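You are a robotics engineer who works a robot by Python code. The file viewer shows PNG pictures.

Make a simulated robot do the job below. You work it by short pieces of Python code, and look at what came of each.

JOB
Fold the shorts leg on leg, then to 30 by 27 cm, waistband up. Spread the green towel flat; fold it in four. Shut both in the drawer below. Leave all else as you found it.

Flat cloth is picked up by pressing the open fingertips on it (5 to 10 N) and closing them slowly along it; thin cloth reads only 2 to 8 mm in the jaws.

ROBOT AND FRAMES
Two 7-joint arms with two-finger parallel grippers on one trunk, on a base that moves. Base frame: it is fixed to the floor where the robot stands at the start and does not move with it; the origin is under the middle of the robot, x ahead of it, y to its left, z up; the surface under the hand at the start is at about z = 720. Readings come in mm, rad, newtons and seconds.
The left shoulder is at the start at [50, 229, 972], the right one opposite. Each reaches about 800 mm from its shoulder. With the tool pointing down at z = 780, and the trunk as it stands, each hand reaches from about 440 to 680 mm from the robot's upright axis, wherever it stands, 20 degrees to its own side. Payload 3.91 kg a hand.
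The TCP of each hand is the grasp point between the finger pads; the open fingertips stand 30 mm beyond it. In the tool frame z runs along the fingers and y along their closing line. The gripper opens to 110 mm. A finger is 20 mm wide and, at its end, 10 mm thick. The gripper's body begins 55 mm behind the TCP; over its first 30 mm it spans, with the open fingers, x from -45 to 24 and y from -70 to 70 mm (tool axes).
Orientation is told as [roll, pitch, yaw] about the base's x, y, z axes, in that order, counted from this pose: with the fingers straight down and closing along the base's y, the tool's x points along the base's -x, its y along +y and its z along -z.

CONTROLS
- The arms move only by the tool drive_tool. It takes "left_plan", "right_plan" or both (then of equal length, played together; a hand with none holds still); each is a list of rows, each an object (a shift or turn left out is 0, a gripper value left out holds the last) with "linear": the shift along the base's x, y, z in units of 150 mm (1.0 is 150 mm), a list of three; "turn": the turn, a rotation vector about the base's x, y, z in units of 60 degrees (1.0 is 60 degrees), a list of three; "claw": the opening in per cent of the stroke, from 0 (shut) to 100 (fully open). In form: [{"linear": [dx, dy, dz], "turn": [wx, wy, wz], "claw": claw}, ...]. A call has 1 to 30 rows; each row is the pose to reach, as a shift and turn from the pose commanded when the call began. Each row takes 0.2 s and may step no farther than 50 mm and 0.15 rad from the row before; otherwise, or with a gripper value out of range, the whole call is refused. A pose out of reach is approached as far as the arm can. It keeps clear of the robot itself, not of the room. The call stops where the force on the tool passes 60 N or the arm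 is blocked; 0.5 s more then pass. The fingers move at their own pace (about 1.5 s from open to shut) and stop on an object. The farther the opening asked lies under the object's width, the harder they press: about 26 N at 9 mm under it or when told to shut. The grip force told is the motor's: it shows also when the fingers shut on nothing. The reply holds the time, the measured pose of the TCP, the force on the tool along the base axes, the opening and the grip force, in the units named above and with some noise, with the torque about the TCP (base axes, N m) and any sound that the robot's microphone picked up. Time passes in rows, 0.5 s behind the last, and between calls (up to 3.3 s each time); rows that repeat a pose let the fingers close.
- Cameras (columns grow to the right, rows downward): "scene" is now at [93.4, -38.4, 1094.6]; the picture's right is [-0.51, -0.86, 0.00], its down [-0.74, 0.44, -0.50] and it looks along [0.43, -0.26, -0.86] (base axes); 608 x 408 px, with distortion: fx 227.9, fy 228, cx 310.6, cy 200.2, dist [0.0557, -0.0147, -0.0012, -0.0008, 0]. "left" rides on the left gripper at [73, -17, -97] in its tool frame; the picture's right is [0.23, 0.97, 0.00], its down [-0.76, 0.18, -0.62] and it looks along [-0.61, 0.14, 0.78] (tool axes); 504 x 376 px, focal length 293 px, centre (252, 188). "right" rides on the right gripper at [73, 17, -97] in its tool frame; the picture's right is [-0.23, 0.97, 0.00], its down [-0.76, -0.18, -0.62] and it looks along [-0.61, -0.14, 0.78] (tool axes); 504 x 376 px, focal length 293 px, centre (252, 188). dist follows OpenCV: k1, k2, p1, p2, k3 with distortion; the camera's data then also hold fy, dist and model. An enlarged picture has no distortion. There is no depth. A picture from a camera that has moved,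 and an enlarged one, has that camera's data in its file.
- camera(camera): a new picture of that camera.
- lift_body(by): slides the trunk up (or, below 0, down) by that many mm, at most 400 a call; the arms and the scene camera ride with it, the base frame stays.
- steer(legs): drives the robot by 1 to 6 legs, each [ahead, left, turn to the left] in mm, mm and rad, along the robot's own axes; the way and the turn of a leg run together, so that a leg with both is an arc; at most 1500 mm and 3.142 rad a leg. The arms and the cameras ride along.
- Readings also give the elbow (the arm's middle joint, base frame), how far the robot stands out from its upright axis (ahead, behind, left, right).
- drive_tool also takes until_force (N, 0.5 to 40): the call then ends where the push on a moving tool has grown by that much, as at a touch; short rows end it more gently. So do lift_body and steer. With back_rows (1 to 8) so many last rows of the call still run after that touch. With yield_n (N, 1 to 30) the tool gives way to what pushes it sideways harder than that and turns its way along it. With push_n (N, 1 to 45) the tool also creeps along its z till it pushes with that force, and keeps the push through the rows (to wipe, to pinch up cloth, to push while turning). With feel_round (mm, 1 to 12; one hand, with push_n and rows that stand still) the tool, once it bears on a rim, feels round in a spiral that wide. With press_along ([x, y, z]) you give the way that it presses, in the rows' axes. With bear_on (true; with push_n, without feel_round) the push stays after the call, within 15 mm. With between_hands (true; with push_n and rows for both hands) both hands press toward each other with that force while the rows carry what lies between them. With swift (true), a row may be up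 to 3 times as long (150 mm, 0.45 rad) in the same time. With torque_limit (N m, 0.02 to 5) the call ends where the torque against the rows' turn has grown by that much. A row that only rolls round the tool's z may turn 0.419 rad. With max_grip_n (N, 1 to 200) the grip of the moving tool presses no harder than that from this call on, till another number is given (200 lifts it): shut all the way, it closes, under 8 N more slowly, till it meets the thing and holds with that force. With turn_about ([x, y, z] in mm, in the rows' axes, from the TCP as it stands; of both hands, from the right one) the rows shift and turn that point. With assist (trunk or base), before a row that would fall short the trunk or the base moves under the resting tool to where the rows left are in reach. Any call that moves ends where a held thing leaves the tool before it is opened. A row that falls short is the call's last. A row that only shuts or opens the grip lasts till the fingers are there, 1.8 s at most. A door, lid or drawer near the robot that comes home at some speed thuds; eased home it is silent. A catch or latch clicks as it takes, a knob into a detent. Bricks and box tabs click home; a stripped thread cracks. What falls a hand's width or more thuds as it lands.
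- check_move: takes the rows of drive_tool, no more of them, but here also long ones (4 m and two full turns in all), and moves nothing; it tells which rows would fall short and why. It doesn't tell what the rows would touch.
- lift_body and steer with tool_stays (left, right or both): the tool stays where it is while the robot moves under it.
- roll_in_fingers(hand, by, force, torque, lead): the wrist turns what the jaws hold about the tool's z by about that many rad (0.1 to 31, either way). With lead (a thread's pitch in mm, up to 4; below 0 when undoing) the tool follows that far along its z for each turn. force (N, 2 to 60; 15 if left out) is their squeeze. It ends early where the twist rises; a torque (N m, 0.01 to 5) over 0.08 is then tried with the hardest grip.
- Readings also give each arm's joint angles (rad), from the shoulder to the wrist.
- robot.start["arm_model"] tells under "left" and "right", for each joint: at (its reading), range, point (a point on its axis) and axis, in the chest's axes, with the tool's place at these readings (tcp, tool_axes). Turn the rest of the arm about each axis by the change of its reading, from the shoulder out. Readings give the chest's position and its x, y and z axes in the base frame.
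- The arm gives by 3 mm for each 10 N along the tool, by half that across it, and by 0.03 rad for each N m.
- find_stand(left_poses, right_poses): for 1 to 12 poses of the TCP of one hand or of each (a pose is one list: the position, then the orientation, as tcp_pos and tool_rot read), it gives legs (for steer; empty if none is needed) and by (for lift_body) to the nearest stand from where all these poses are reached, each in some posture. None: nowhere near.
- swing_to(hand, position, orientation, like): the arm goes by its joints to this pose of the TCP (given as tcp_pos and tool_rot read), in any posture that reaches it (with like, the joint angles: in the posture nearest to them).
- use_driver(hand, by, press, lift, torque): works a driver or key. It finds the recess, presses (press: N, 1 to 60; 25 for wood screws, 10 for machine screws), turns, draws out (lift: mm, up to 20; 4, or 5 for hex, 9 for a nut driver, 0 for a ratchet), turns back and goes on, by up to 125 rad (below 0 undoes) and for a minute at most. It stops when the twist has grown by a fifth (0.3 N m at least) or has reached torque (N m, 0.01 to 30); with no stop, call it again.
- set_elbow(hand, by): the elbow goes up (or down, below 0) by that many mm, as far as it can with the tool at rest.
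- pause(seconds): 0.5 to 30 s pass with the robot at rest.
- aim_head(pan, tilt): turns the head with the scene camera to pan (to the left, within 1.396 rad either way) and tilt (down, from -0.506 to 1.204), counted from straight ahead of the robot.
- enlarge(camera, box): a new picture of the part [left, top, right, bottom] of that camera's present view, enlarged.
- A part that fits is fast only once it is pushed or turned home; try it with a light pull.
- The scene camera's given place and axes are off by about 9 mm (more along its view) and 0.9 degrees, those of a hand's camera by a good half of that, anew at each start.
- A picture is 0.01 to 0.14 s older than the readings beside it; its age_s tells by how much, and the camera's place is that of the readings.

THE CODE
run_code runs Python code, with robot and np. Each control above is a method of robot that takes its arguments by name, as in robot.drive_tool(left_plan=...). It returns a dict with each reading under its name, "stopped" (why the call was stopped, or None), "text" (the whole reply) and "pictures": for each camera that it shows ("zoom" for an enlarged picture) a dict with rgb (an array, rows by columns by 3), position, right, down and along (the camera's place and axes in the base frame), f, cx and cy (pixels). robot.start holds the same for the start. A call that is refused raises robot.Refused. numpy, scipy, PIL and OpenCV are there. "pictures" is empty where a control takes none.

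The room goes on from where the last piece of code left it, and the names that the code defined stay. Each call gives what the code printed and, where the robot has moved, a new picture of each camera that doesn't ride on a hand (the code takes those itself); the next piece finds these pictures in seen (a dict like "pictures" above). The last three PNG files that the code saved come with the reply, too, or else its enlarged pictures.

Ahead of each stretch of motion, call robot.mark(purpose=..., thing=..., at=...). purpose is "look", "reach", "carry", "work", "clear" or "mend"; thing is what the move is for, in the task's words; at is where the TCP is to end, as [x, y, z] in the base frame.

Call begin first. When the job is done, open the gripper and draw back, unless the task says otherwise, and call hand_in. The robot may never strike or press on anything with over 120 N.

Request:
begin()

```text
The code runs in /workdir/runs/start0.
t: 0.0
left_tcp_pos: [350.1, -57.4, 767.3]
left_tool_rot: [-0.003, 0.003, 0.009]
left_contact_force: [0.0, 0.0, 0.0]
left_wrist_torque: [0.0, 0.0, 0.0]
left_opening: 110.1
left_grasp_force: 0.1
left_joint angles: [1.414, 0.106, -1.468, 1.78, 1.436, -1.682, 1.665]
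left_elbow: [357.2, 242.2, 924.7]
right_tcp_pos: [298.0, -369.1, 850.1]
right_tool_rot: [-0.004, 0.005, -0.009]
right_contact_force: [0.0, 0.0, 0.0]
right_wrist_torque: [0.0, 0.0, 0.0]
right_opening: 110.1
right_grasp_force: 0.0
right_joint angles: [0.257, 1.927, -0.176, 2.272, 1.895, -1.428, 0.607]
right_elbow: [42.1, -521.0, 1078.1]
trunk travel left (down, up): [-192.0, 311.0]
robot x, y, heading: [3.7, -0.6, 0.001]
stands out: [410.0, 300.0, 300.0, 590.0]
chest position: [-0.1, -0.0, 972.0]
chest axes: [[1.0, 0.0, 0.0], [0.0, 1.0, 0.0], [0.0, 0.0, 1.0]]
head pan, tilt: [-0.539, 1.044]
at 0 s; pictures: scene
```

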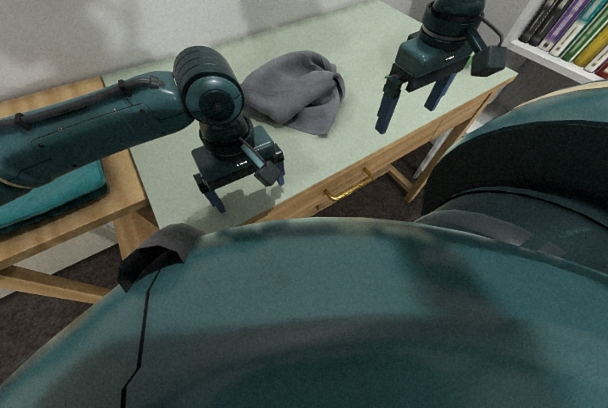

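```python
from PIL import Image
import cv2, json
print(robot.start.keys())
print(robot.start['arm_model'])
def save(p,name,scale=1):
    im=Image.fromarray(p['rgb'].astype(np.uint8))
    if scale!=1: im=im.resize((int(im.width*scale),int(im.height*scale)),Image.LANCZOS)
    im.save(name)
pics={}
for c in ['scene','left','right']:
    r=robot.camera(camera=c)
    p=r['pictures'][c]; pics[c]=p
    print(c,{k:v for k,v in p.items() if k!='rgb'})
    save(p,c+'.png',2)
print(r['text'])
```

```text
dict_keys(['stopped', 'text', 't', 'left_tcp_pos', 'left_tool_rot', 'left_contact_force', 'left_wrist_torque', 'left_opening', 'left_grasp_force', 'left_joint angles', 'left_elbow', 'right_tcp_pos', 'right_tool_rot', 'right_contact_force', 'right_wrist_torque', 'right_opening', 'right_grasp_force', 'right_joint angles', 'right_elbow', 'trunk travel left (down, up)', 'robot x, y, heading', 'stands out', 'chest position', 'chest axes', 'head pan, tilt', 'pictures', 'arm_model'])
{'left': {'at': [1.41337, 0.10664, -1.468, 1.78006, 1.4371, -1.6825, 1.66574], 'range': [[-1.15192, 2.96706], [-0.40143, 2.56563], [-2.56563, 2.56563], [0.03491, 2.51327], [-2.86234, 2.86234], [-2.00713, 2.00713], [-3.00197, 3.00197]], 'point': [[50.0, 164.6, 0.0], [50.0, 229.0, 0.0], [141.3, 238.9, -14.5], [356.8, 242.2, -46.6], [368.3, 145.2, -38.2], [350.8, -56.7, -14.7], [350.6, -56.9, -69.7]], 'axis': [[0.0, -1.0, 0.0], [0.1567, 0.0, 0.9876], [-0.982, -0.1064, 0.1558], [-0.1451, -0.102, -0.9841], [0.086, 0.9896, -0.1153], [-0.9962, 0.0869, 0.0023], [0.0027, 0.0037, 1.0]], 'slides': [False, False, False, False, False, False, False], 'tcp': [350.2, -57.4, -204.7], 'tool_axes': [[-1.0, -0.008, 0.0027], [-0.008, 1.0, -0.0036], [-0.0027, -0.0037, -1.0]]}, 'right': {'at': [0.25604, 1.92719, -0.1761, 2.27172,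 1.89595, -1.42733, 0.6079], 'range': [[-1.15192, 2.96706], [-0.40143, 2.56563], [-2.56563, 2.56563], [0.03491, 2.51327], [-2.86234, 2.86234], [-2.00713, 2.00713], [-3.00197, 3.00197]], 'point': [[50.0, -164.6, 0.0], [50.0, -229.0, 0.0], [41.8, -316.2, 31.4], [42.5, -520.7, 106.4], [132.4, -482.3, 98.5], [299.0, -368.6, 68.2], [298.7, -368.7, 13.2]], 'axis': [[0.0, -1.0, 0.0], [-0.9674, 0.0, -0.2533], [-0.0884, -0.9372, 0.3375], [-0.0642, 0.3435, 0.937], [0.8167, 0.5577, -0.1485], [0.564, -0.8258, 0.0004], [-0.0044, -0.0035, -1.0]], 'slides': [False, False, False, False, False, False, False], 'tcp': [298.1, -369.2, -121.8], 'tool_axes': [[-1.0, 0.0087, 0.0044], [0.0087, 1.0, -0.0036], [-0.0044, -0.0035, -1.0]]}}
scene {'position': array([  93.4,  -38.4, 1094.6]), 'right': array([-0.5133, -0.8582,  0.    ]), 'down': array([-0.7416,  0.4435, -0.5033]), 'along': array([ 0.4319, -0.2583, -0.8641]), 'f': 227.9, 'cx': 310.6, 'cy': 200.2, 'fy': 228.0, 'dist': array([ 0.0557, -0.0147, -0.0012, -0.0008,  0.    ]), 'model': 'radial', 'age_s': 0.03}
left {'position': array([278.5, -74.5, 864.6]), 'right': array([-2.346e-01,  9.721e-01, -1.000e-04]), 'down': array([0.7626, 0.1841, 0.6202]), 'along': array([ 0.6029,  0.1454, -0.7845]), 'f': 292.6, 'cx': 252.0, 'cy': 188.0, 'age_s': 0.034}
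right {'position': array([ 226.2, -350.6,  947.4]), 'right': array([ 0.2363,  0.9717, -0.0021]), 'down': array([ 0.7633, -0.1843,  0.6192]), 'along': array([ 0.6013, -0.1479, -0.7852]), 'f': 292.6, 'cx': 252.0, 'cy': 188.0, 'age_s': 0.021}
taken
at 0 s; pictures: scene.png, left.png, right.png
```

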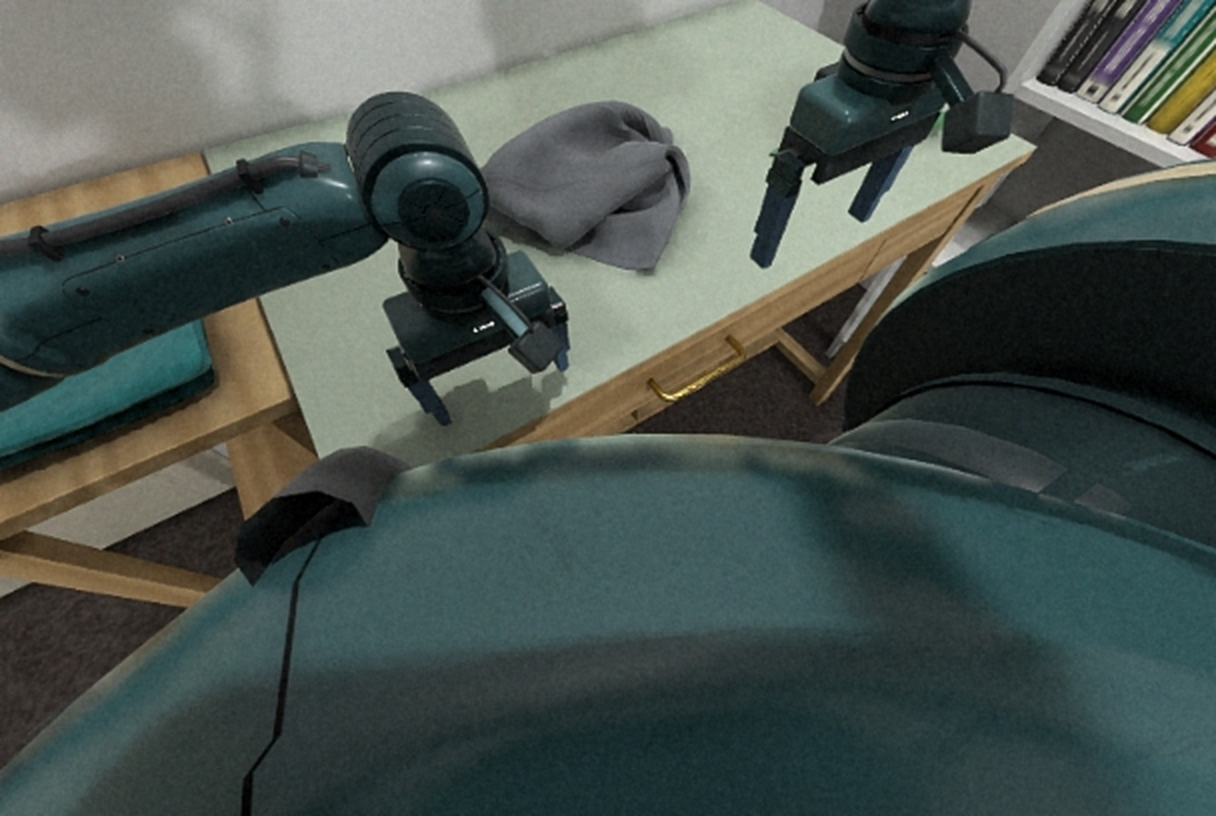

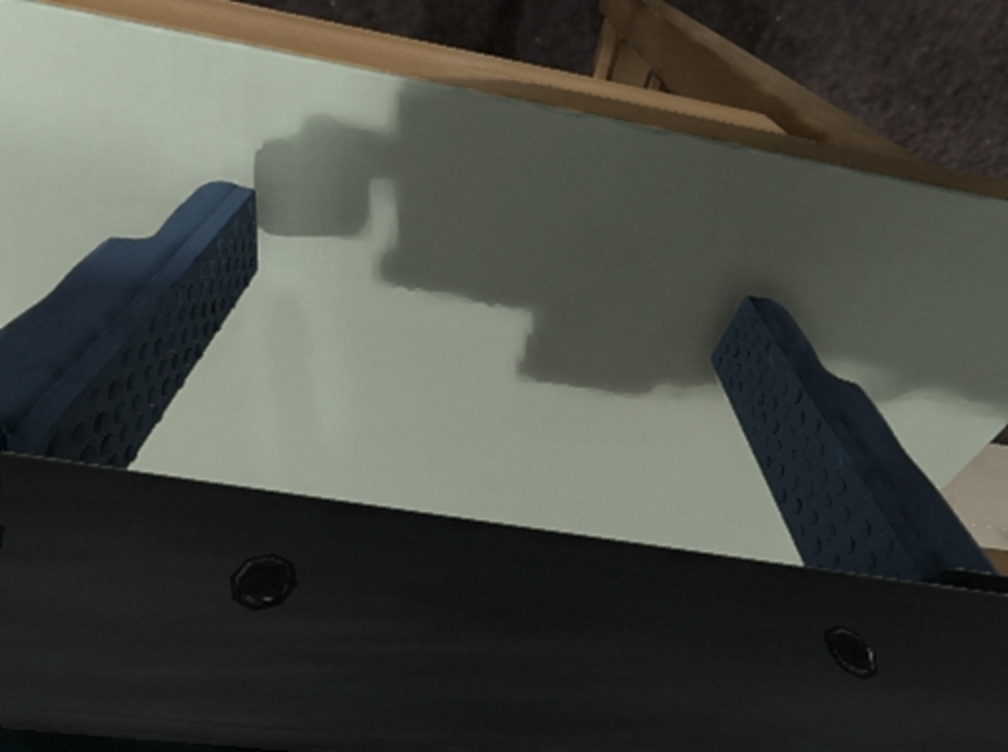

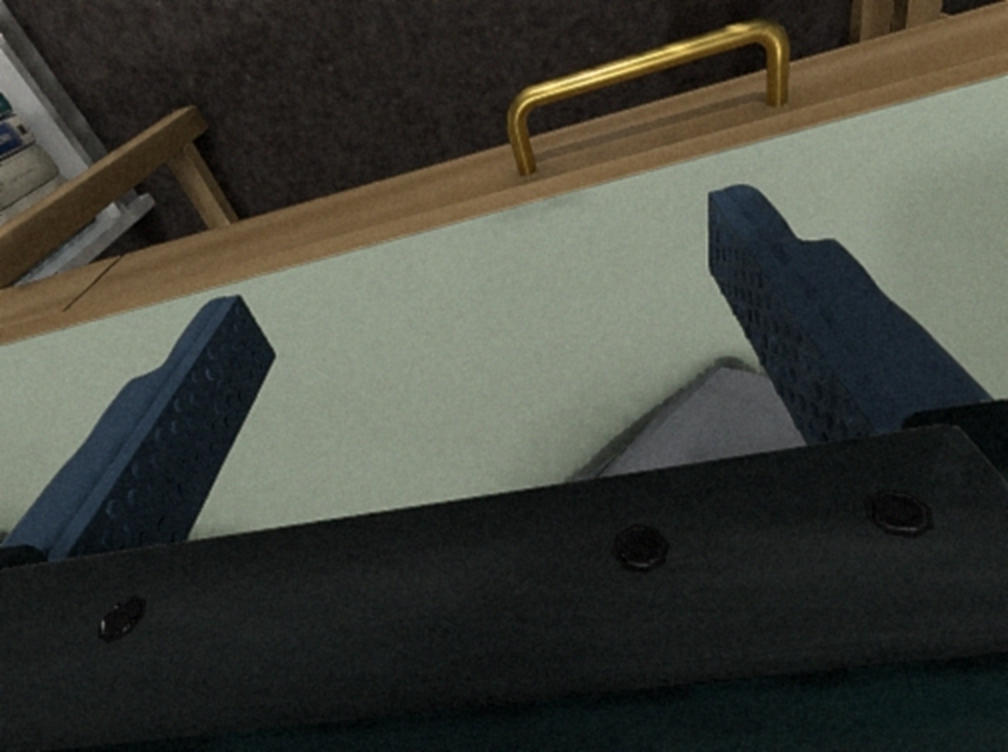

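```python
robot.mark(purpose="look",thing="shorts and green towel",at=[350,-57,767])
r=robot.aim_head(pan=-0.9,tilt=0.75)
print(r['text'])
pA=robot.camera(camera='scene')['pictures']['scene']; save(pA,'a.png',2)
r=robot.aim_head(pan=0.6,tilt=0.75)
pB=robot.camera(camera='scene')['pictures']['scene']; save(pB,'b.png',2)
for p in (pA,pB): print({k:v for k,v in p.items() if k!='rgb'})
```

```text
t: 1.2
left_tcp_pos: [350.1, -57.4, 767.3]
left_tool_rot: [-0.003, 0.003, 0.009]
left_contact_force: [0.1, 0.0, 0.0]
left_wrist_torque: [-0.01, 0.01, 0.0]
left_opening: 110.1
left_grasp_force: 0.1
left_joint angles: [1.414, 0.106, -1.468, 1.78, 1.436, -1.682, 1.665]
left_elbow: [357.2, 242.2, 924.7]
right_tcp_pos: [298.0, -369.1, 850.1]
right_tool_rot: [-0.004, 0.005, -0.009]
right_contact_force: [-0.1, 0.1, 0.0]
right_wrist_torque: [-0.01, -0.01, 0.0]
right_opening: 110.1
right_grasp_force: 0.1
right_joint angles: [0.257, 1.927, -0.176, 2.272, 1.895, -1.428, 0.607]
right_elbow: [42.1, -521.0, 1078.1]
trunk travel left (down, up): [-192.0, 311.0]
robot x, y, heading: [3.7, -0.6, 0.001]
stands out: [410.0, 300.0, 300.0, 590.0]
chest position: [-0.1, -0.0, 972.0]
chest axes: [[1.0, 0.0, 0.0], [0.0, 1.0, 0.0], [0.0, 0.0, 1.0]]
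head pan, tilt: [-0.901, 0.75]
{'position': array([  87.6,  -73.7, 1119.8]), 'right': array([-0.7841, -0.6206,  0.    ]), 'down': array([-0.423 ,  0.5344, -0.7317]), 'along': array([ 0.4541, -0.5738, -0.6816]), 'f': 227.9, 'cx': 310.6, 'cy': 200.2, 'fy': 228.0, 'dist': array([ 0.0557, -0.0147, -0.0012, -0.0008,  0.    ]), 'model': 'radial', 'age_s': 0.031}
{'position': array([ 107.2,   53.3, 1119.5]), 'right': array([ 0.5639, -0.8258,  0.    ]), 'down': array([-0.5629, -0.3844, -0.7317]), 'along': array([ 0.6042,  0.4126, -0.6816]), 'f': 227.9, 'cx': 310.6, 'cy': 200.2, 'fy': 228.0, 'dist': array([ 0.0557, -0.0147, -0.0012, -0.0008,  0.    ]), 'model': 'radial', 'age_s': 0.022}
at 3 s; pictures: scene, a.png, b.png
```

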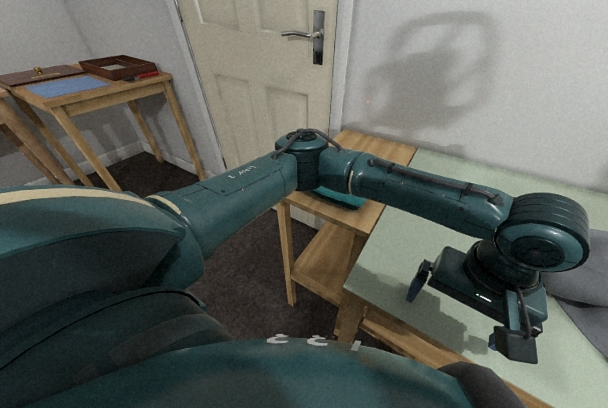

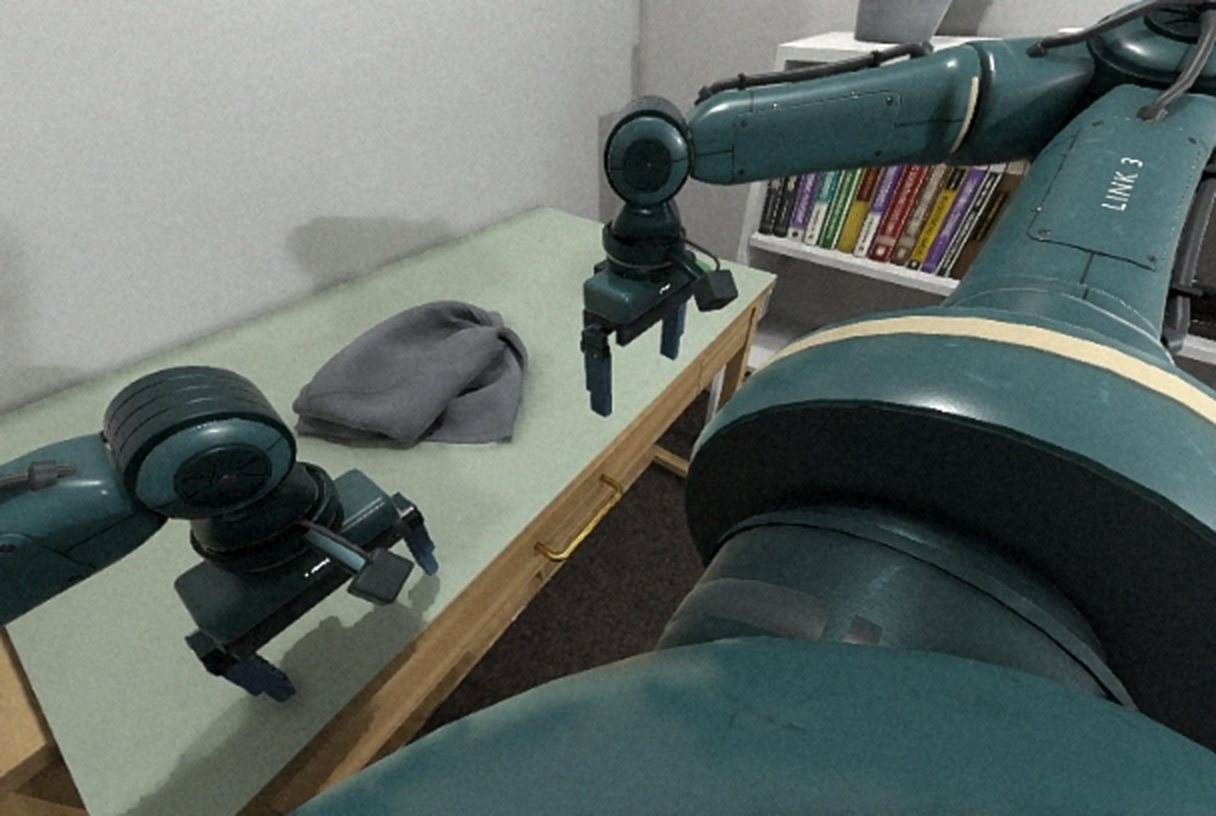

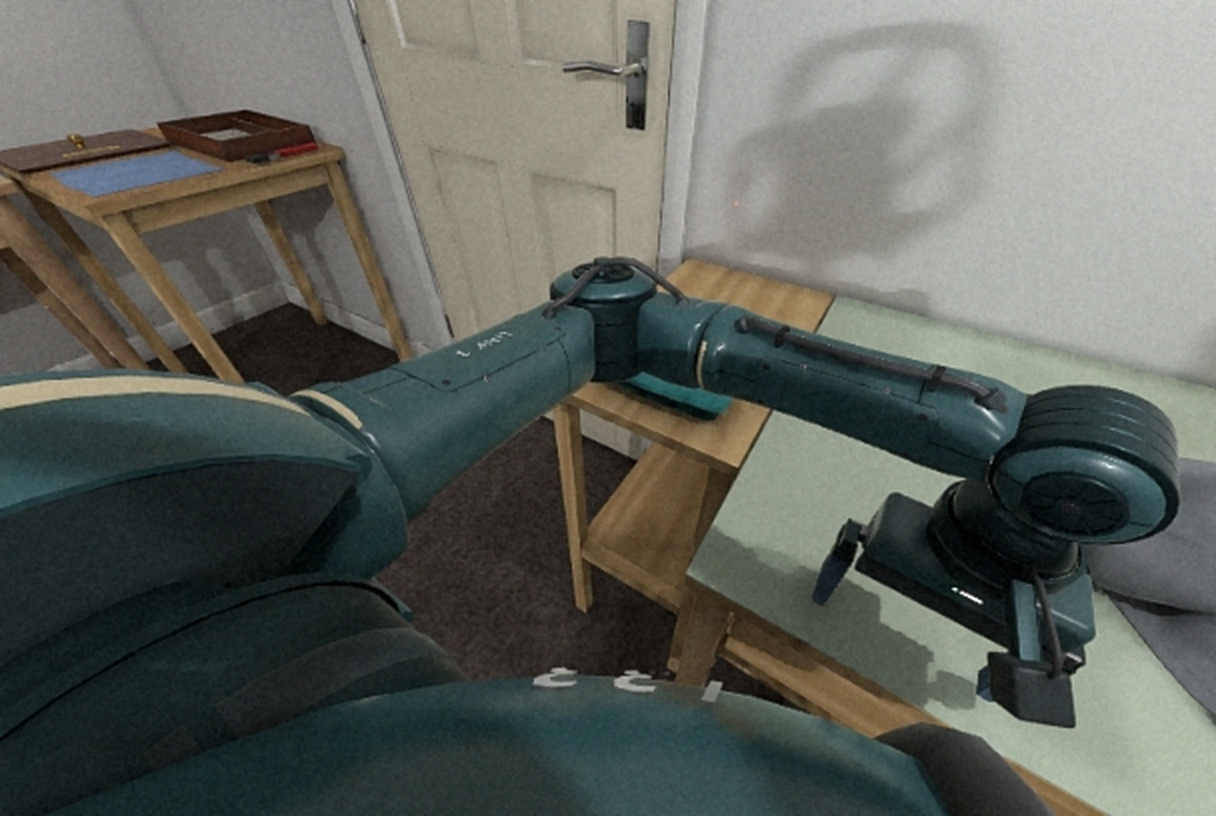

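```python
def ray(p,u,v):
    if 'dist' in p and p.get('dist') is not None:
        K=np.array([[p['f'],0,p['cx']],[0,p.get('fy',p['f']),p['cy']],[0,0,1.]])
        x,y=cv2.undistortPointsIter(np.array([[[u,v]]],float),K,np.array(p['dist'],float),None,None,(cv2.TERM_CRITERIA_COUNT|cv2.TERM_CRITERIA_EPS,50,1e-9))[0,0]
    else:
        x=(u-p['cx'])/p['f']; y=(v-p['cy'])/p.get('fy',p['f'])
    d=np.array(p['right'])*x+np.array(p['down'])*y+np.array(p['along'])
    return d/np.linalg.norm(d)
def hit(p,u,v,z=720):
    d=ray(p,u,v); o=np.array(p['position'],float)
    return o+d*(z-o[2])/d[2]
def proj(p,X):
    X=np.atleast_2d(np.array(X,float))-np.array(p['position'])
    x=X@np.array(p['right']); y=X@np.array(p['down']); z=X@np.array(p['along'])
    x=x/z;y=y/z
    if p.get('dist') is not None:
        k1,k2,p1,p2,k3=p['dist']; r2=x*x+y*y
        f=1+k1*r2+k2*r2**2+k3*r2**3
        x,y=x*f+2*p1*x*y+p2*(r2+2*x*x), y*f+p1*(r2+2*y*y)+2*p2*x*y
    return np.stack([x*p['f']+p['cx'],y*p.get('fy',p['f'])+p['cy']],1)
def tri(obs):
    A=np.zeros((3,3));b=np.zeros(3)
    for p,u,v in obs:
        d=ray(p,u,v);M=np.eye(3)-np.outer(d,d);A+=M;b+=M@np.array(p['position'])
    return np.linalg.solve(A,b)
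p0=pics['scene']
for n,(u,v) in dict(backleft=(204,151),fr=(1034,149),br=(755,0),fl=(318,455),e1=(500,442),e2=(800,275),green=(940,125)).items():
    print(n,hit(p0,u/2,v/2).round())
for n,(u,v) in dict(br=(541,207),fr=(776,277),green=(705,266),bl=(0,412),g1=(295,410),g2=(513,442),g3=(410,447),g4=(528,360)).items():
    print(n,hit(pA,u/2,v/2).round())
for n,(u,v) in dict(fl=(686,572),bl=(836,296)).items():
    print(n,hit(pB,u/2,v/2).round())
r=robot.enlarge(camera='scene',box=[260,120,420,240]); z=r['pictures']['zoom']; print(z['rgb'].shape); save(z,'z.png')
```

```text
backleft [884. 124. 720.]
fr [ 329. -814.  720.]
br [ 874. -788.  720.]
fl [369. 104. 720.]
e1 [299. -35. 720.]
e2 [ 317. -405.  720.]
green [ 432. -758.  720.]
br [ 905. -809.  720.]
fr [ 337. -836.  720.]
green [ 459. -795.  720.]
bl [918.  64. 720.]
g1 [ 657. -148.  720.]
g2 [ 409. -276.  720.]
g3 [ 495. -198.  720.]
g4 [ 510. -394.  720.]
fl [305. 117. 720.]
bl [876. 142. 720.]
(410, 608, 3)
at 3 s; pictures: z.png
```

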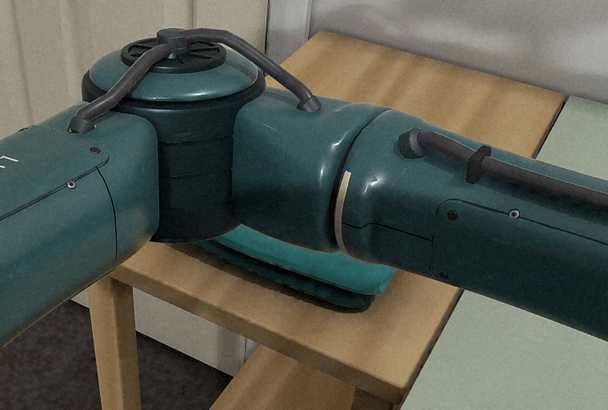

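```python
print('shelf foot',hit(p0,833/2,355/2,0).round(), 'table leg foot',hit(p0,818/2,405/2,0).round())
pR=pics['right']
print('shelf foot R',hit(pR,152/2,200/2,0).round(),'leg',hit(pR,200/2,115/2,0).round())
print('handle L',tri([(p0,652/2,383/2),(pR,778/2,103/2),(pA,540/2,547/2)]).round())
print('handle R',tri([(p0,730/2,340/2),(pR,527/2,172/2),(pA,603/2,478/2)]).round())
print('edge', [hit(pR,u/2,v/2).round() for u,v in [(0,345),(500,208),(1007,80)]])
pL=pics['left']
print('edgeL', [hit(pL,u/2,v/2).round() for u,v in [(30,3),(500,97),(1007,200),(1000,432),(945,490)]])
print('side table leg foot',hit(pB,583/2,610/2,0).round())
for z in (720,700,680): print(z,[hit(pB,u/2,v/2,z).round() for u,v in [(738,468),(687,260),(836,296),(560,392)]])
save(dict(rgb=pA['rgb'][130:250,130:290]),'a.png',6)
```

```text
shelf foot [ 454. -974.    0.] table leg foot [ 351. -821.    0.]
shelf foot R [  450. -1012.     0.] leg [ 350. -860.    0.]
handle L [ 336. -230.  618.]
handle R [ 349. -366.  599.]
edge [array([ 326., -622.,  720.]), array([ 316., -375.,  720.]), array([ 313., -189.,  720.])]
edgeL [array([ 316., -168.,  720.]), array([311., -68., 720.]), array([304.,  63., 720.]), array([374., 122., 720.]), array([404., 125., 720.])]
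side table leg foot [440. 391.   0.]
720 [array([444., 127., 720.]), array([855., 412., 720.]), array([876., 142., 720.]), array([429., 370., 720.])]
700 [array([460., 130., 700.]), array([893., 430., 700.]), array([914., 147., 700.]), array([446., 386., 700.])]
680 [array([477., 134., 680.]), array([930., 448., 680.]), array([952., 151., 680.]), array([462., 402., 680.])]
at 3 s; pictures: a.png
```

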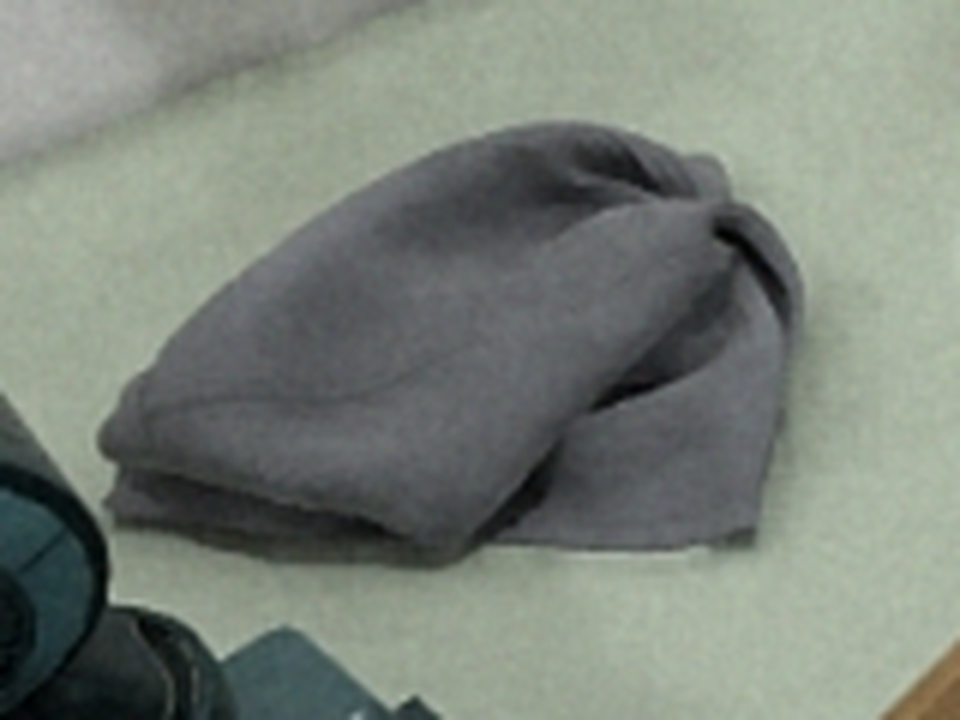

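```python
from scipy.spatial.transform import Rotation as Rot, Slerp
R0=np.diag([-1.,1,-1])
def Rm(rpy): return Rot.from_euler('xyz',rpy).as_matrix()@R0
def rpy_of(R): return Rot.from_matrix(R@R0).as_euler('xyz')
S={'r':robot.start}
def upd(r):
    S['r']=r; return r
def pose(h):
    r=S['r']; return np.array(r[h+'_tcp_pos'],float), Rm(r[h+'_tool_rot'])
def show(r,full=False):
    print('t',r['t'],'stopped:',r['stopped'])
    for h in ('left','right'):
        print(' ',h,np.round(r[h+'_tcp_pos'],1),np.round(r[h+'_tool_rot'],3),'F',r[h+'_contact_force'],'open',r[h+'_opening'],'g',r[h+'_grasp_force'],'elb',np.round(r[h+'_elbow']))
    print('  base',r['robot x, y, heading'],'chest',r['chest position'])
    known=('t:','left_','right_','trunk','robot x','stands','chest','head')
    for l in r['text'].split('\n'):
        if full or not l.startswith(known): print('  >',l)
def rows_from(h,poses,start=None):
    p0_,R0_=start if start is not None else pose(h)
    out=[]
    for P,R,c in poses:
        row={'linear':[float(v) for v in (np.array(P)-p0_)/150],'turn':[float(v) for v in Rot.from_matrix(R@R0_.T).as_rotvec()/(np.pi/3)]}
        if c is not None: row['claw']=float(np.clip(c,0,100))
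        out.append(row)
    return out
def interp(h,wps,ns,start=None):
    # wps: list of (P,R or None,claw or None); ns rows for each leg
    P,R=start if start is not None else pose(h); out=[]
    for (P1,R1,c),n in zip(wps,ns):
        P1=P if P1 is None else np.array(P1,float)
        R1=R if R1 is None else (Rm(R1) if np.ndim(R1)==1 else R1)
        rv=Rot.from_matrix(R1@R.T).as_rotvec()
        for i in range(1,n+1):
            s=i/n; out.append((P+(P1-P)*s,Rot.from_rotvec(rv*s).as_matrix()@R,c))
        P,R=P1,R1
    return out
def need(h,wps,step,astep=0.13):
    P,R=pose(h); ns=[]
    for P1,R1,c in wps:
        P1=P if P1 is None else np.array(P1,float)
        R1=R if R1 is None else (Rm(R1) if np.ndim(R1)==1 else R1)
        a=np.linalg.norm(Rot.from_matrix(R1@R.T).as_rotvec())
        ns.append(max(1,int(np.ceil(np.linalg.norm(P1-P)/step)),int(np.ceil(a/astep)))); P,R=P1,R1
    return ns
def plan(left=None,right=None,step=45,ns=None):
    d={h:w for h,w in (('left',left),('right',right)) if w is not None}
    if ns is None: ns=np.max([need(h,w,step) for h,w in d.items()],0)
    return {h+'_plan':rows_from(h,interp(h,w,ns)) for h,w in d.items()}
def go(left=None,right=None,step=45,ns=None,quiet=False,**kw):
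    r=upd(robot.drive_tool(**plan(left,right,step,ns),**kw))
    if not quiet: show(r)
    return r
def chk(left=None,right=None,step=45,ns=None):
    r=robot.check_move(**plan(left,right,step,ns)); print(r['text']); return r
def snap(c='scene',name=None,scale=2):
    p=robot.camera(camera=c)['pictures'][c]
    if name: save(p,name,scale)
    return p
def zoom(box,name='z.png',c='scene',scale=2):
    p=robot.enlarge(camera=c,box=[int(b) for b in box])['pictures']['zoom']
    if name: save(p,name,scale)
    return p
upd(robot.start)
chk(left=[([340,60,850],None,None),([300,370,880],[0,0,0],None)])
```

```text
every row is in reach
at 3 s; pictures: scene
```

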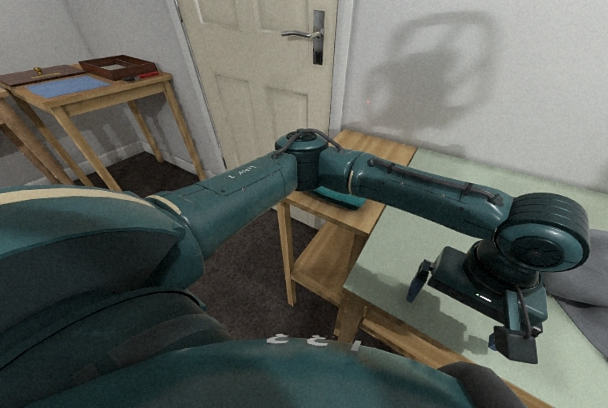

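```python
robot.mark(purpose="clear",thing="view of the shorts and green towel",at=[300,370,860])
go(left=[([340,60,840],None,None),([300,370,860],[0,0,0],None)])
print(S['r']['left_joint angles'])
pB=snap('scene','a.png'); pl=snap('left','b.png')
```

```text
t 6.0 stopped: None
  left [299.8 370.6 860. ] [-0.004  0.    -0.003] F [0.0, 0.1, -0.1] open 110.1 g 0.0 elb [ 61. 539. 980.]
  right [ 298.  -369.1  850.1] [-0.004  0.003 -0.009] F [-0.2, 0.3, -0.1] open 110.1 g 0.1 elb [  43. -521. 1079.]
  base [3.7, -0.6, 0.001] chest [-0.0, -0.1, 973.1]
  > left joints allow a turn about the tool's z of: [3.665, -2.269]
[1.436, 1.597, -1.145, 2.255, 1.765, -1.792, 0.677]
at 6 s; pictures: scene, a.png, b.png
```

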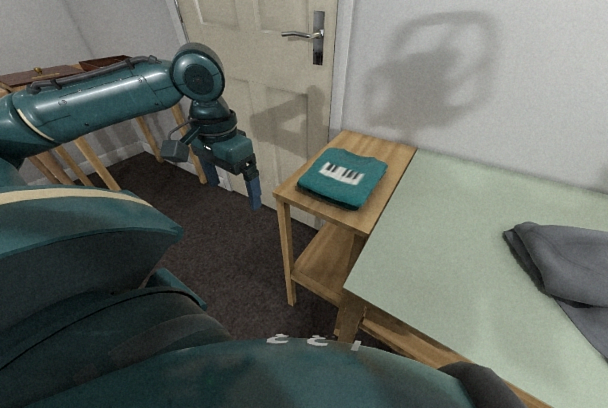

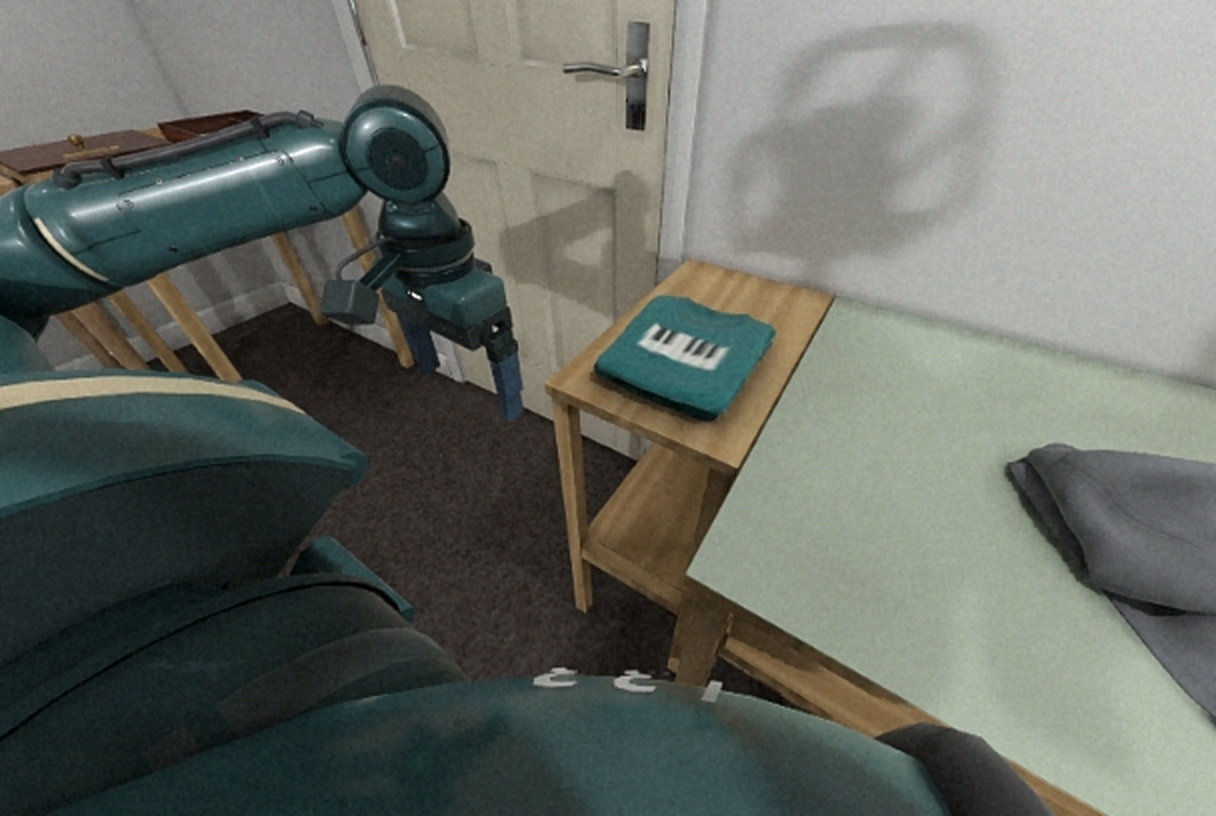

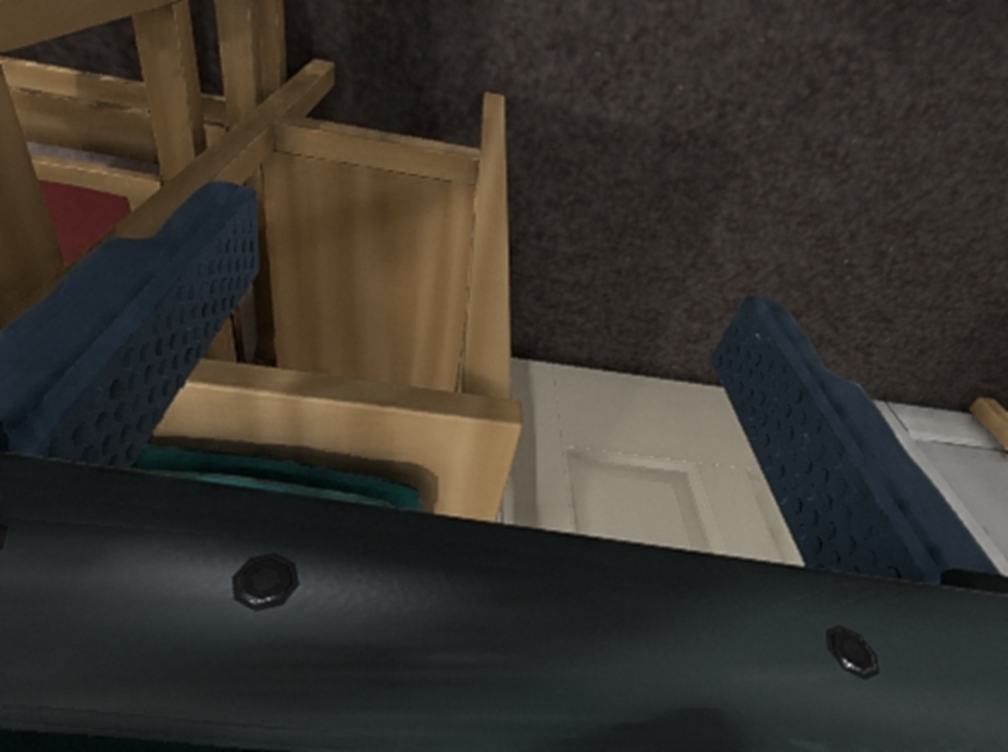

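```python
robot.mark(purpose="reach",thing="shorts",at=[300,120,860])
r=upd(robot.steer(legs=[[0,-250,0]])); show(r)
r=upd(robot.aim_head(pan=-0.7,tilt=0.7))
pC=snap('scene','a.png'); pr=snap('right','b.png')
```

```text
t 8.7 stopped: None
  left [300.8 118.3 860.2] [ 0.     0.    -0.005] F [0.0, -0.1, -0.1] open 110.1 g 0.0 elb [ 63. 288. 980.]
  right [ 296.8 -621.1  849.9] [-0.002  0.004 -0.012] F [-0.6, -0.1, -0.4] open 110.1 g 0.1 elb [  41. -772. 1079.]
  base [-1.6, -254.9, -0.006] chest [-0.3, -251.1, 973.2]
at 11 s; pictures: scene, a.png, b.png
```

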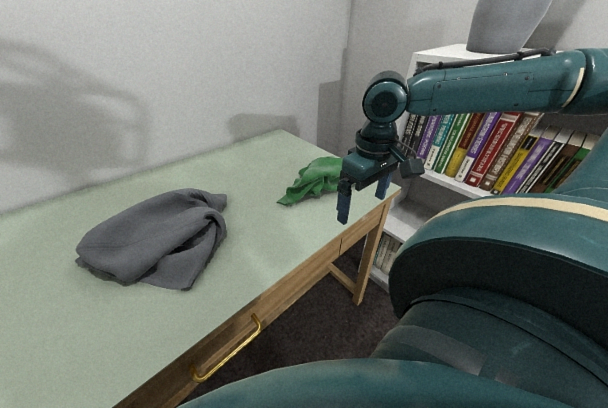

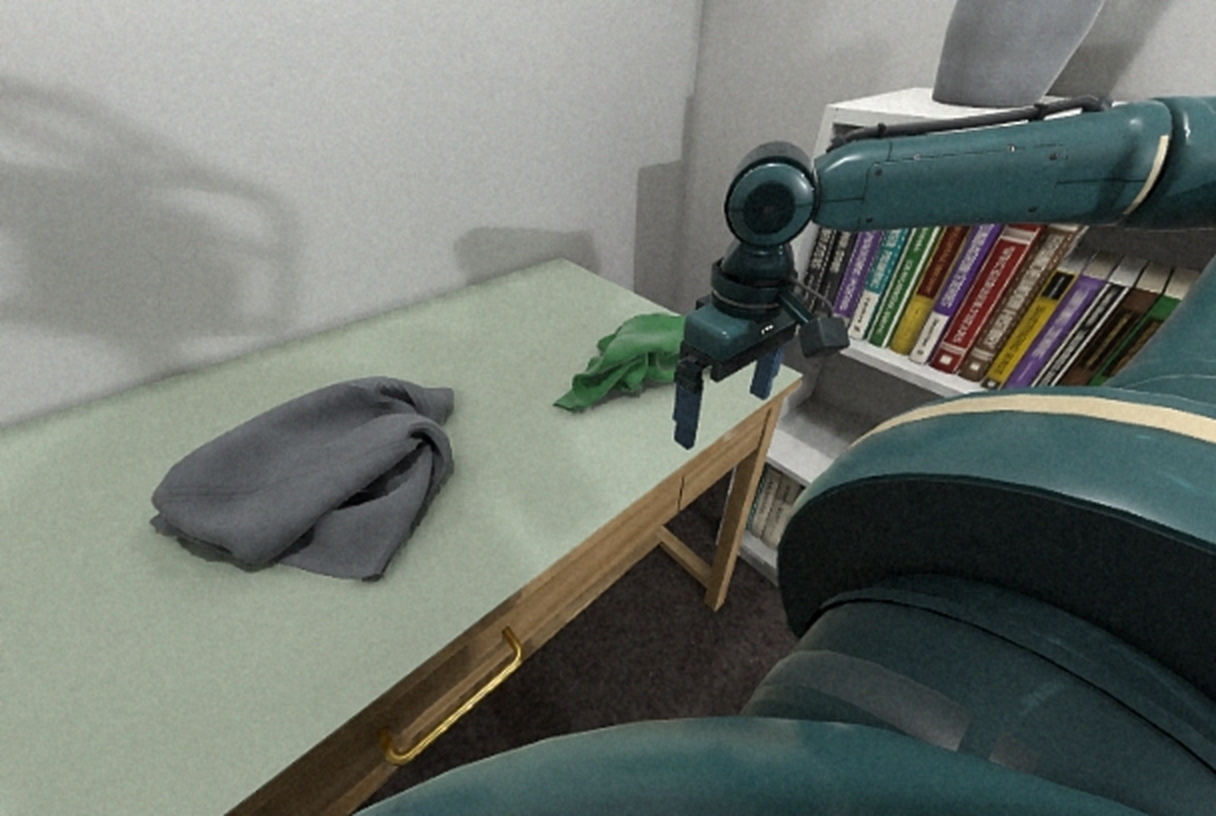

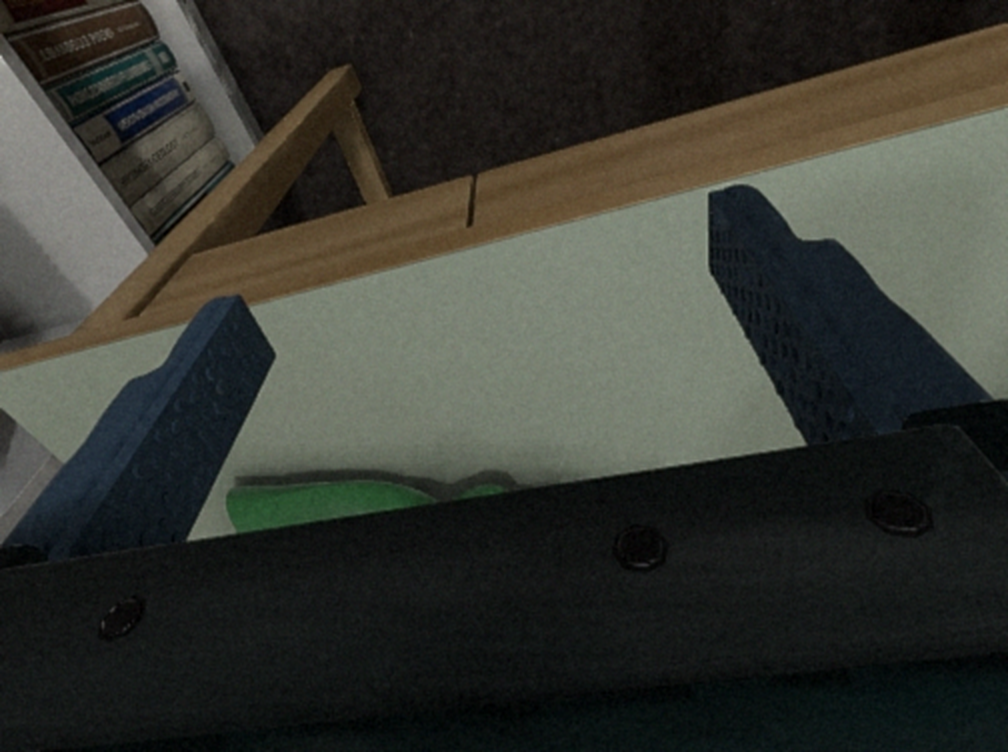

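```python
zS=zoom([65,170,245,300],'a.png'); zT=zoom([260,135,380,215],'b.png')
print('table BR',tri([(pA,541/2,207/2),(pC,562/2,259/2)]).round())
print('table FR',tri([(pA,776/2,277/2),(pC,802/2,376/2),(p0,1034/2,149/2)]).round())
print('shelf top',tri([(pA,778/2,45/2),(pC,829/2,106/2)]).round())
print('handle L',tri([(p0,652/2,383/2),(pR,778/2,103/2),(pA,540/2,547/2),(pC,385/2,737/2)]).round())
print('handle R',tri([(p0,730/2,340/2),(pR,527/2,172/2),(pA,603/2,478/2),(pC,506/2,631/2)]).round())
print('bar L',tri([(p0,668/2,398/2),(pR,768/2,32/2),(pA,557/2,557/2),(pC,398/2,760/2)]).round())
print('bar R',tri([(p0,742/2,358/2),(pR,518/2,103/2),(pA,619/2,495/2),(pC,519/2,660/2)]).round())
print('drawer gap bottom',tri([(pR,120/2,257/2),(pr,475/2,176/2),(pC,680/2,510/2)]).round(),'top',tri([(pR,66/2,310/2),(pr,470/2,226/2),(pC,683/2,477/2)]).round())
print('corner shorts',tri([(p0,655/2,269/2),(pA,513/2,442/2),(pC,380/2,578/2),(pR,722/2,360/2)]).round())
print([hit(pC,u/2,v/2).round() for u,v in [(555,404),(640,315),(680,380),(453,390),(152,522),(250,568),(380,578),(452,465)]])
```

```text
table BR [ 975. -870.  689.]
table FR [ 369. -931.  668.]
shelf top [  504. -1036.  1016.]
handle L [ 337. -231.  617.]
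handle R [ 349. -364.  604.]
bar L [ 308. -235.  619.]
bar R [ 315. -359.  602.]
drawer gap bottom [ 348. -647.  581.] top [ 352. -648.  646.]
corner shorts [ 427. -285.  703.]
[array([ 524., -550.,  720.]), array([ 629., -801.,  720.]), array([ 451., -719.,  720.]), array([ 641., -457.,  720.]), array([ 631., -136.,  720.]), array([ 509., -199.,  720.]), array([ 420., -286.,  720.]), array([ 509., -396.,  720.])]
at 11 s; pictures: a.png, b.png
```

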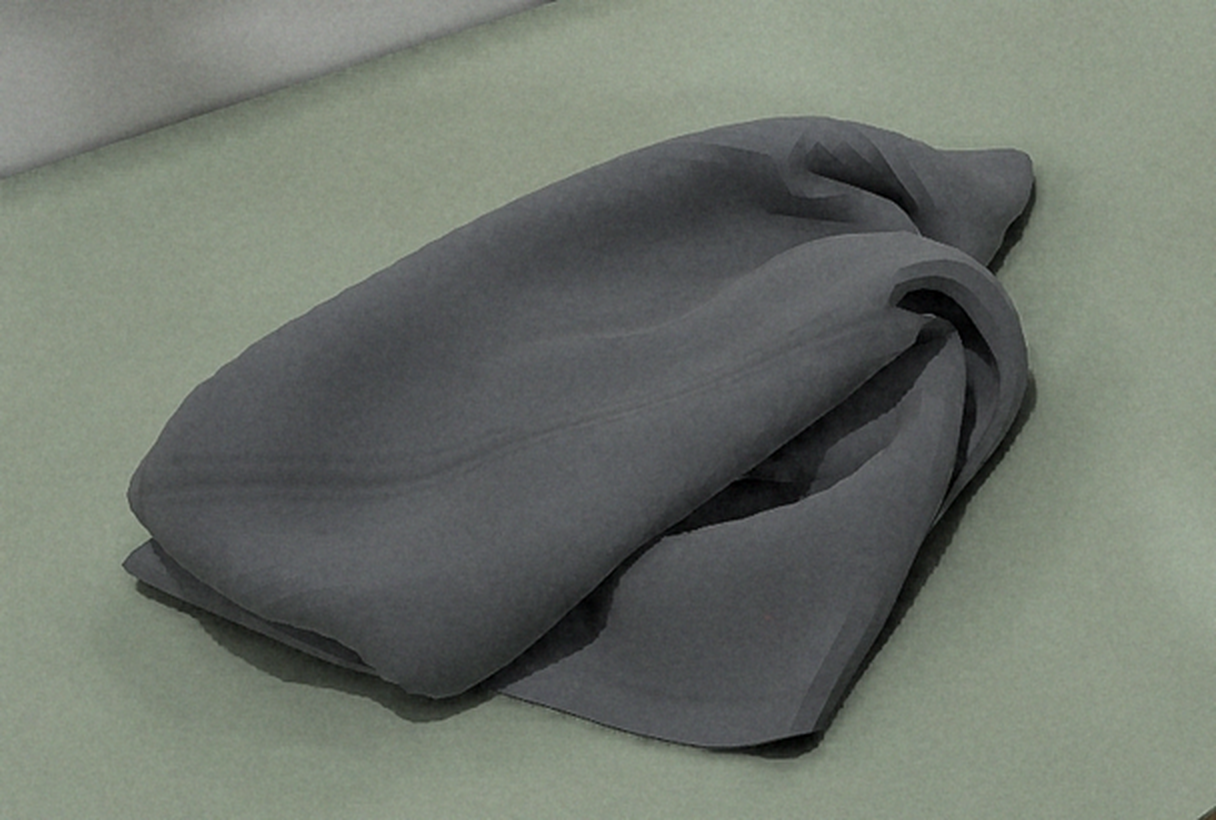

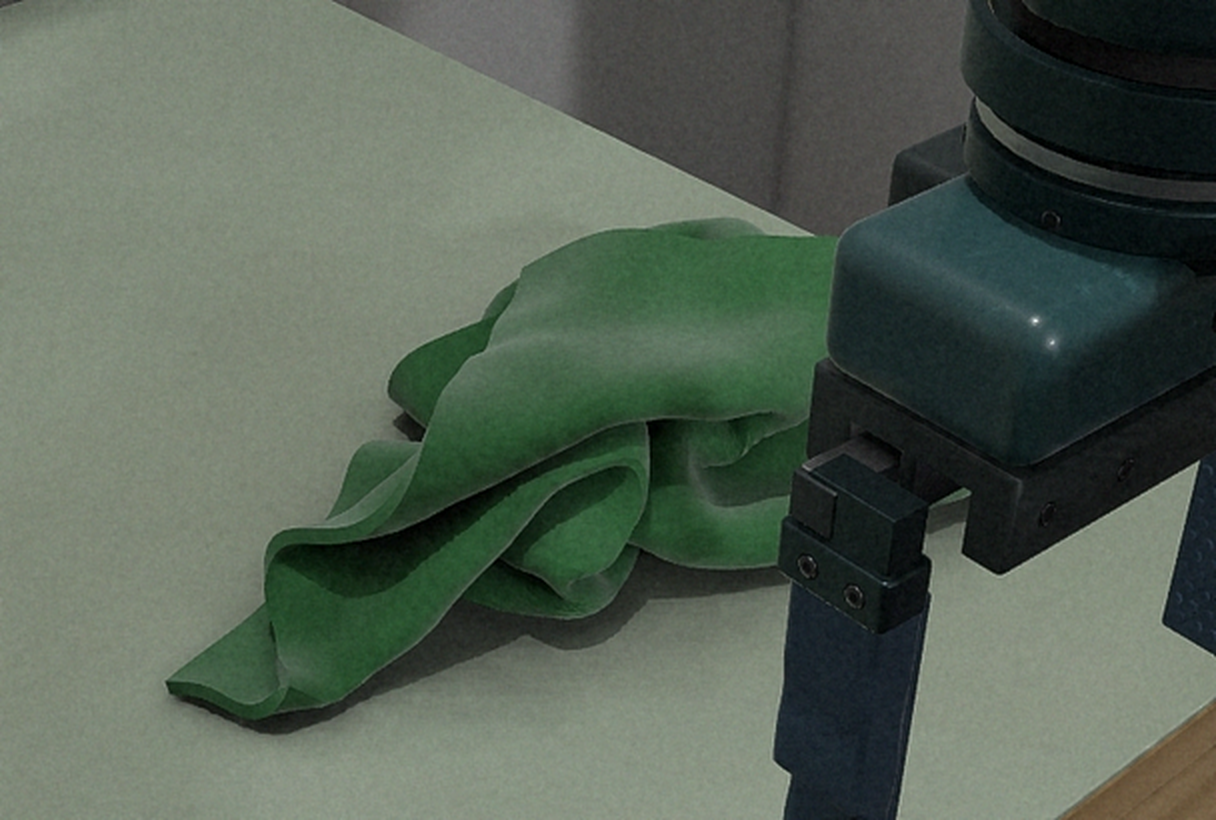

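```python
def enh(p,name,scale=2,lo=20,hi=150):
    a=np.clip((p['rgb'].astype(float)-lo)/(hi-lo),0,1)*255
    save(dict(rgb=a),name,scale)
z1=zoom([150,230,250,297],None); enh(z1,'a.png')
z2=zoom([150,178,250,245],None); enh(z2,'b.png')
z3=zoom([65,225,165,292],None); enh(z3,'c.png')
```

```text
at 11 s; pictures: a.png, b.png, c.png
```

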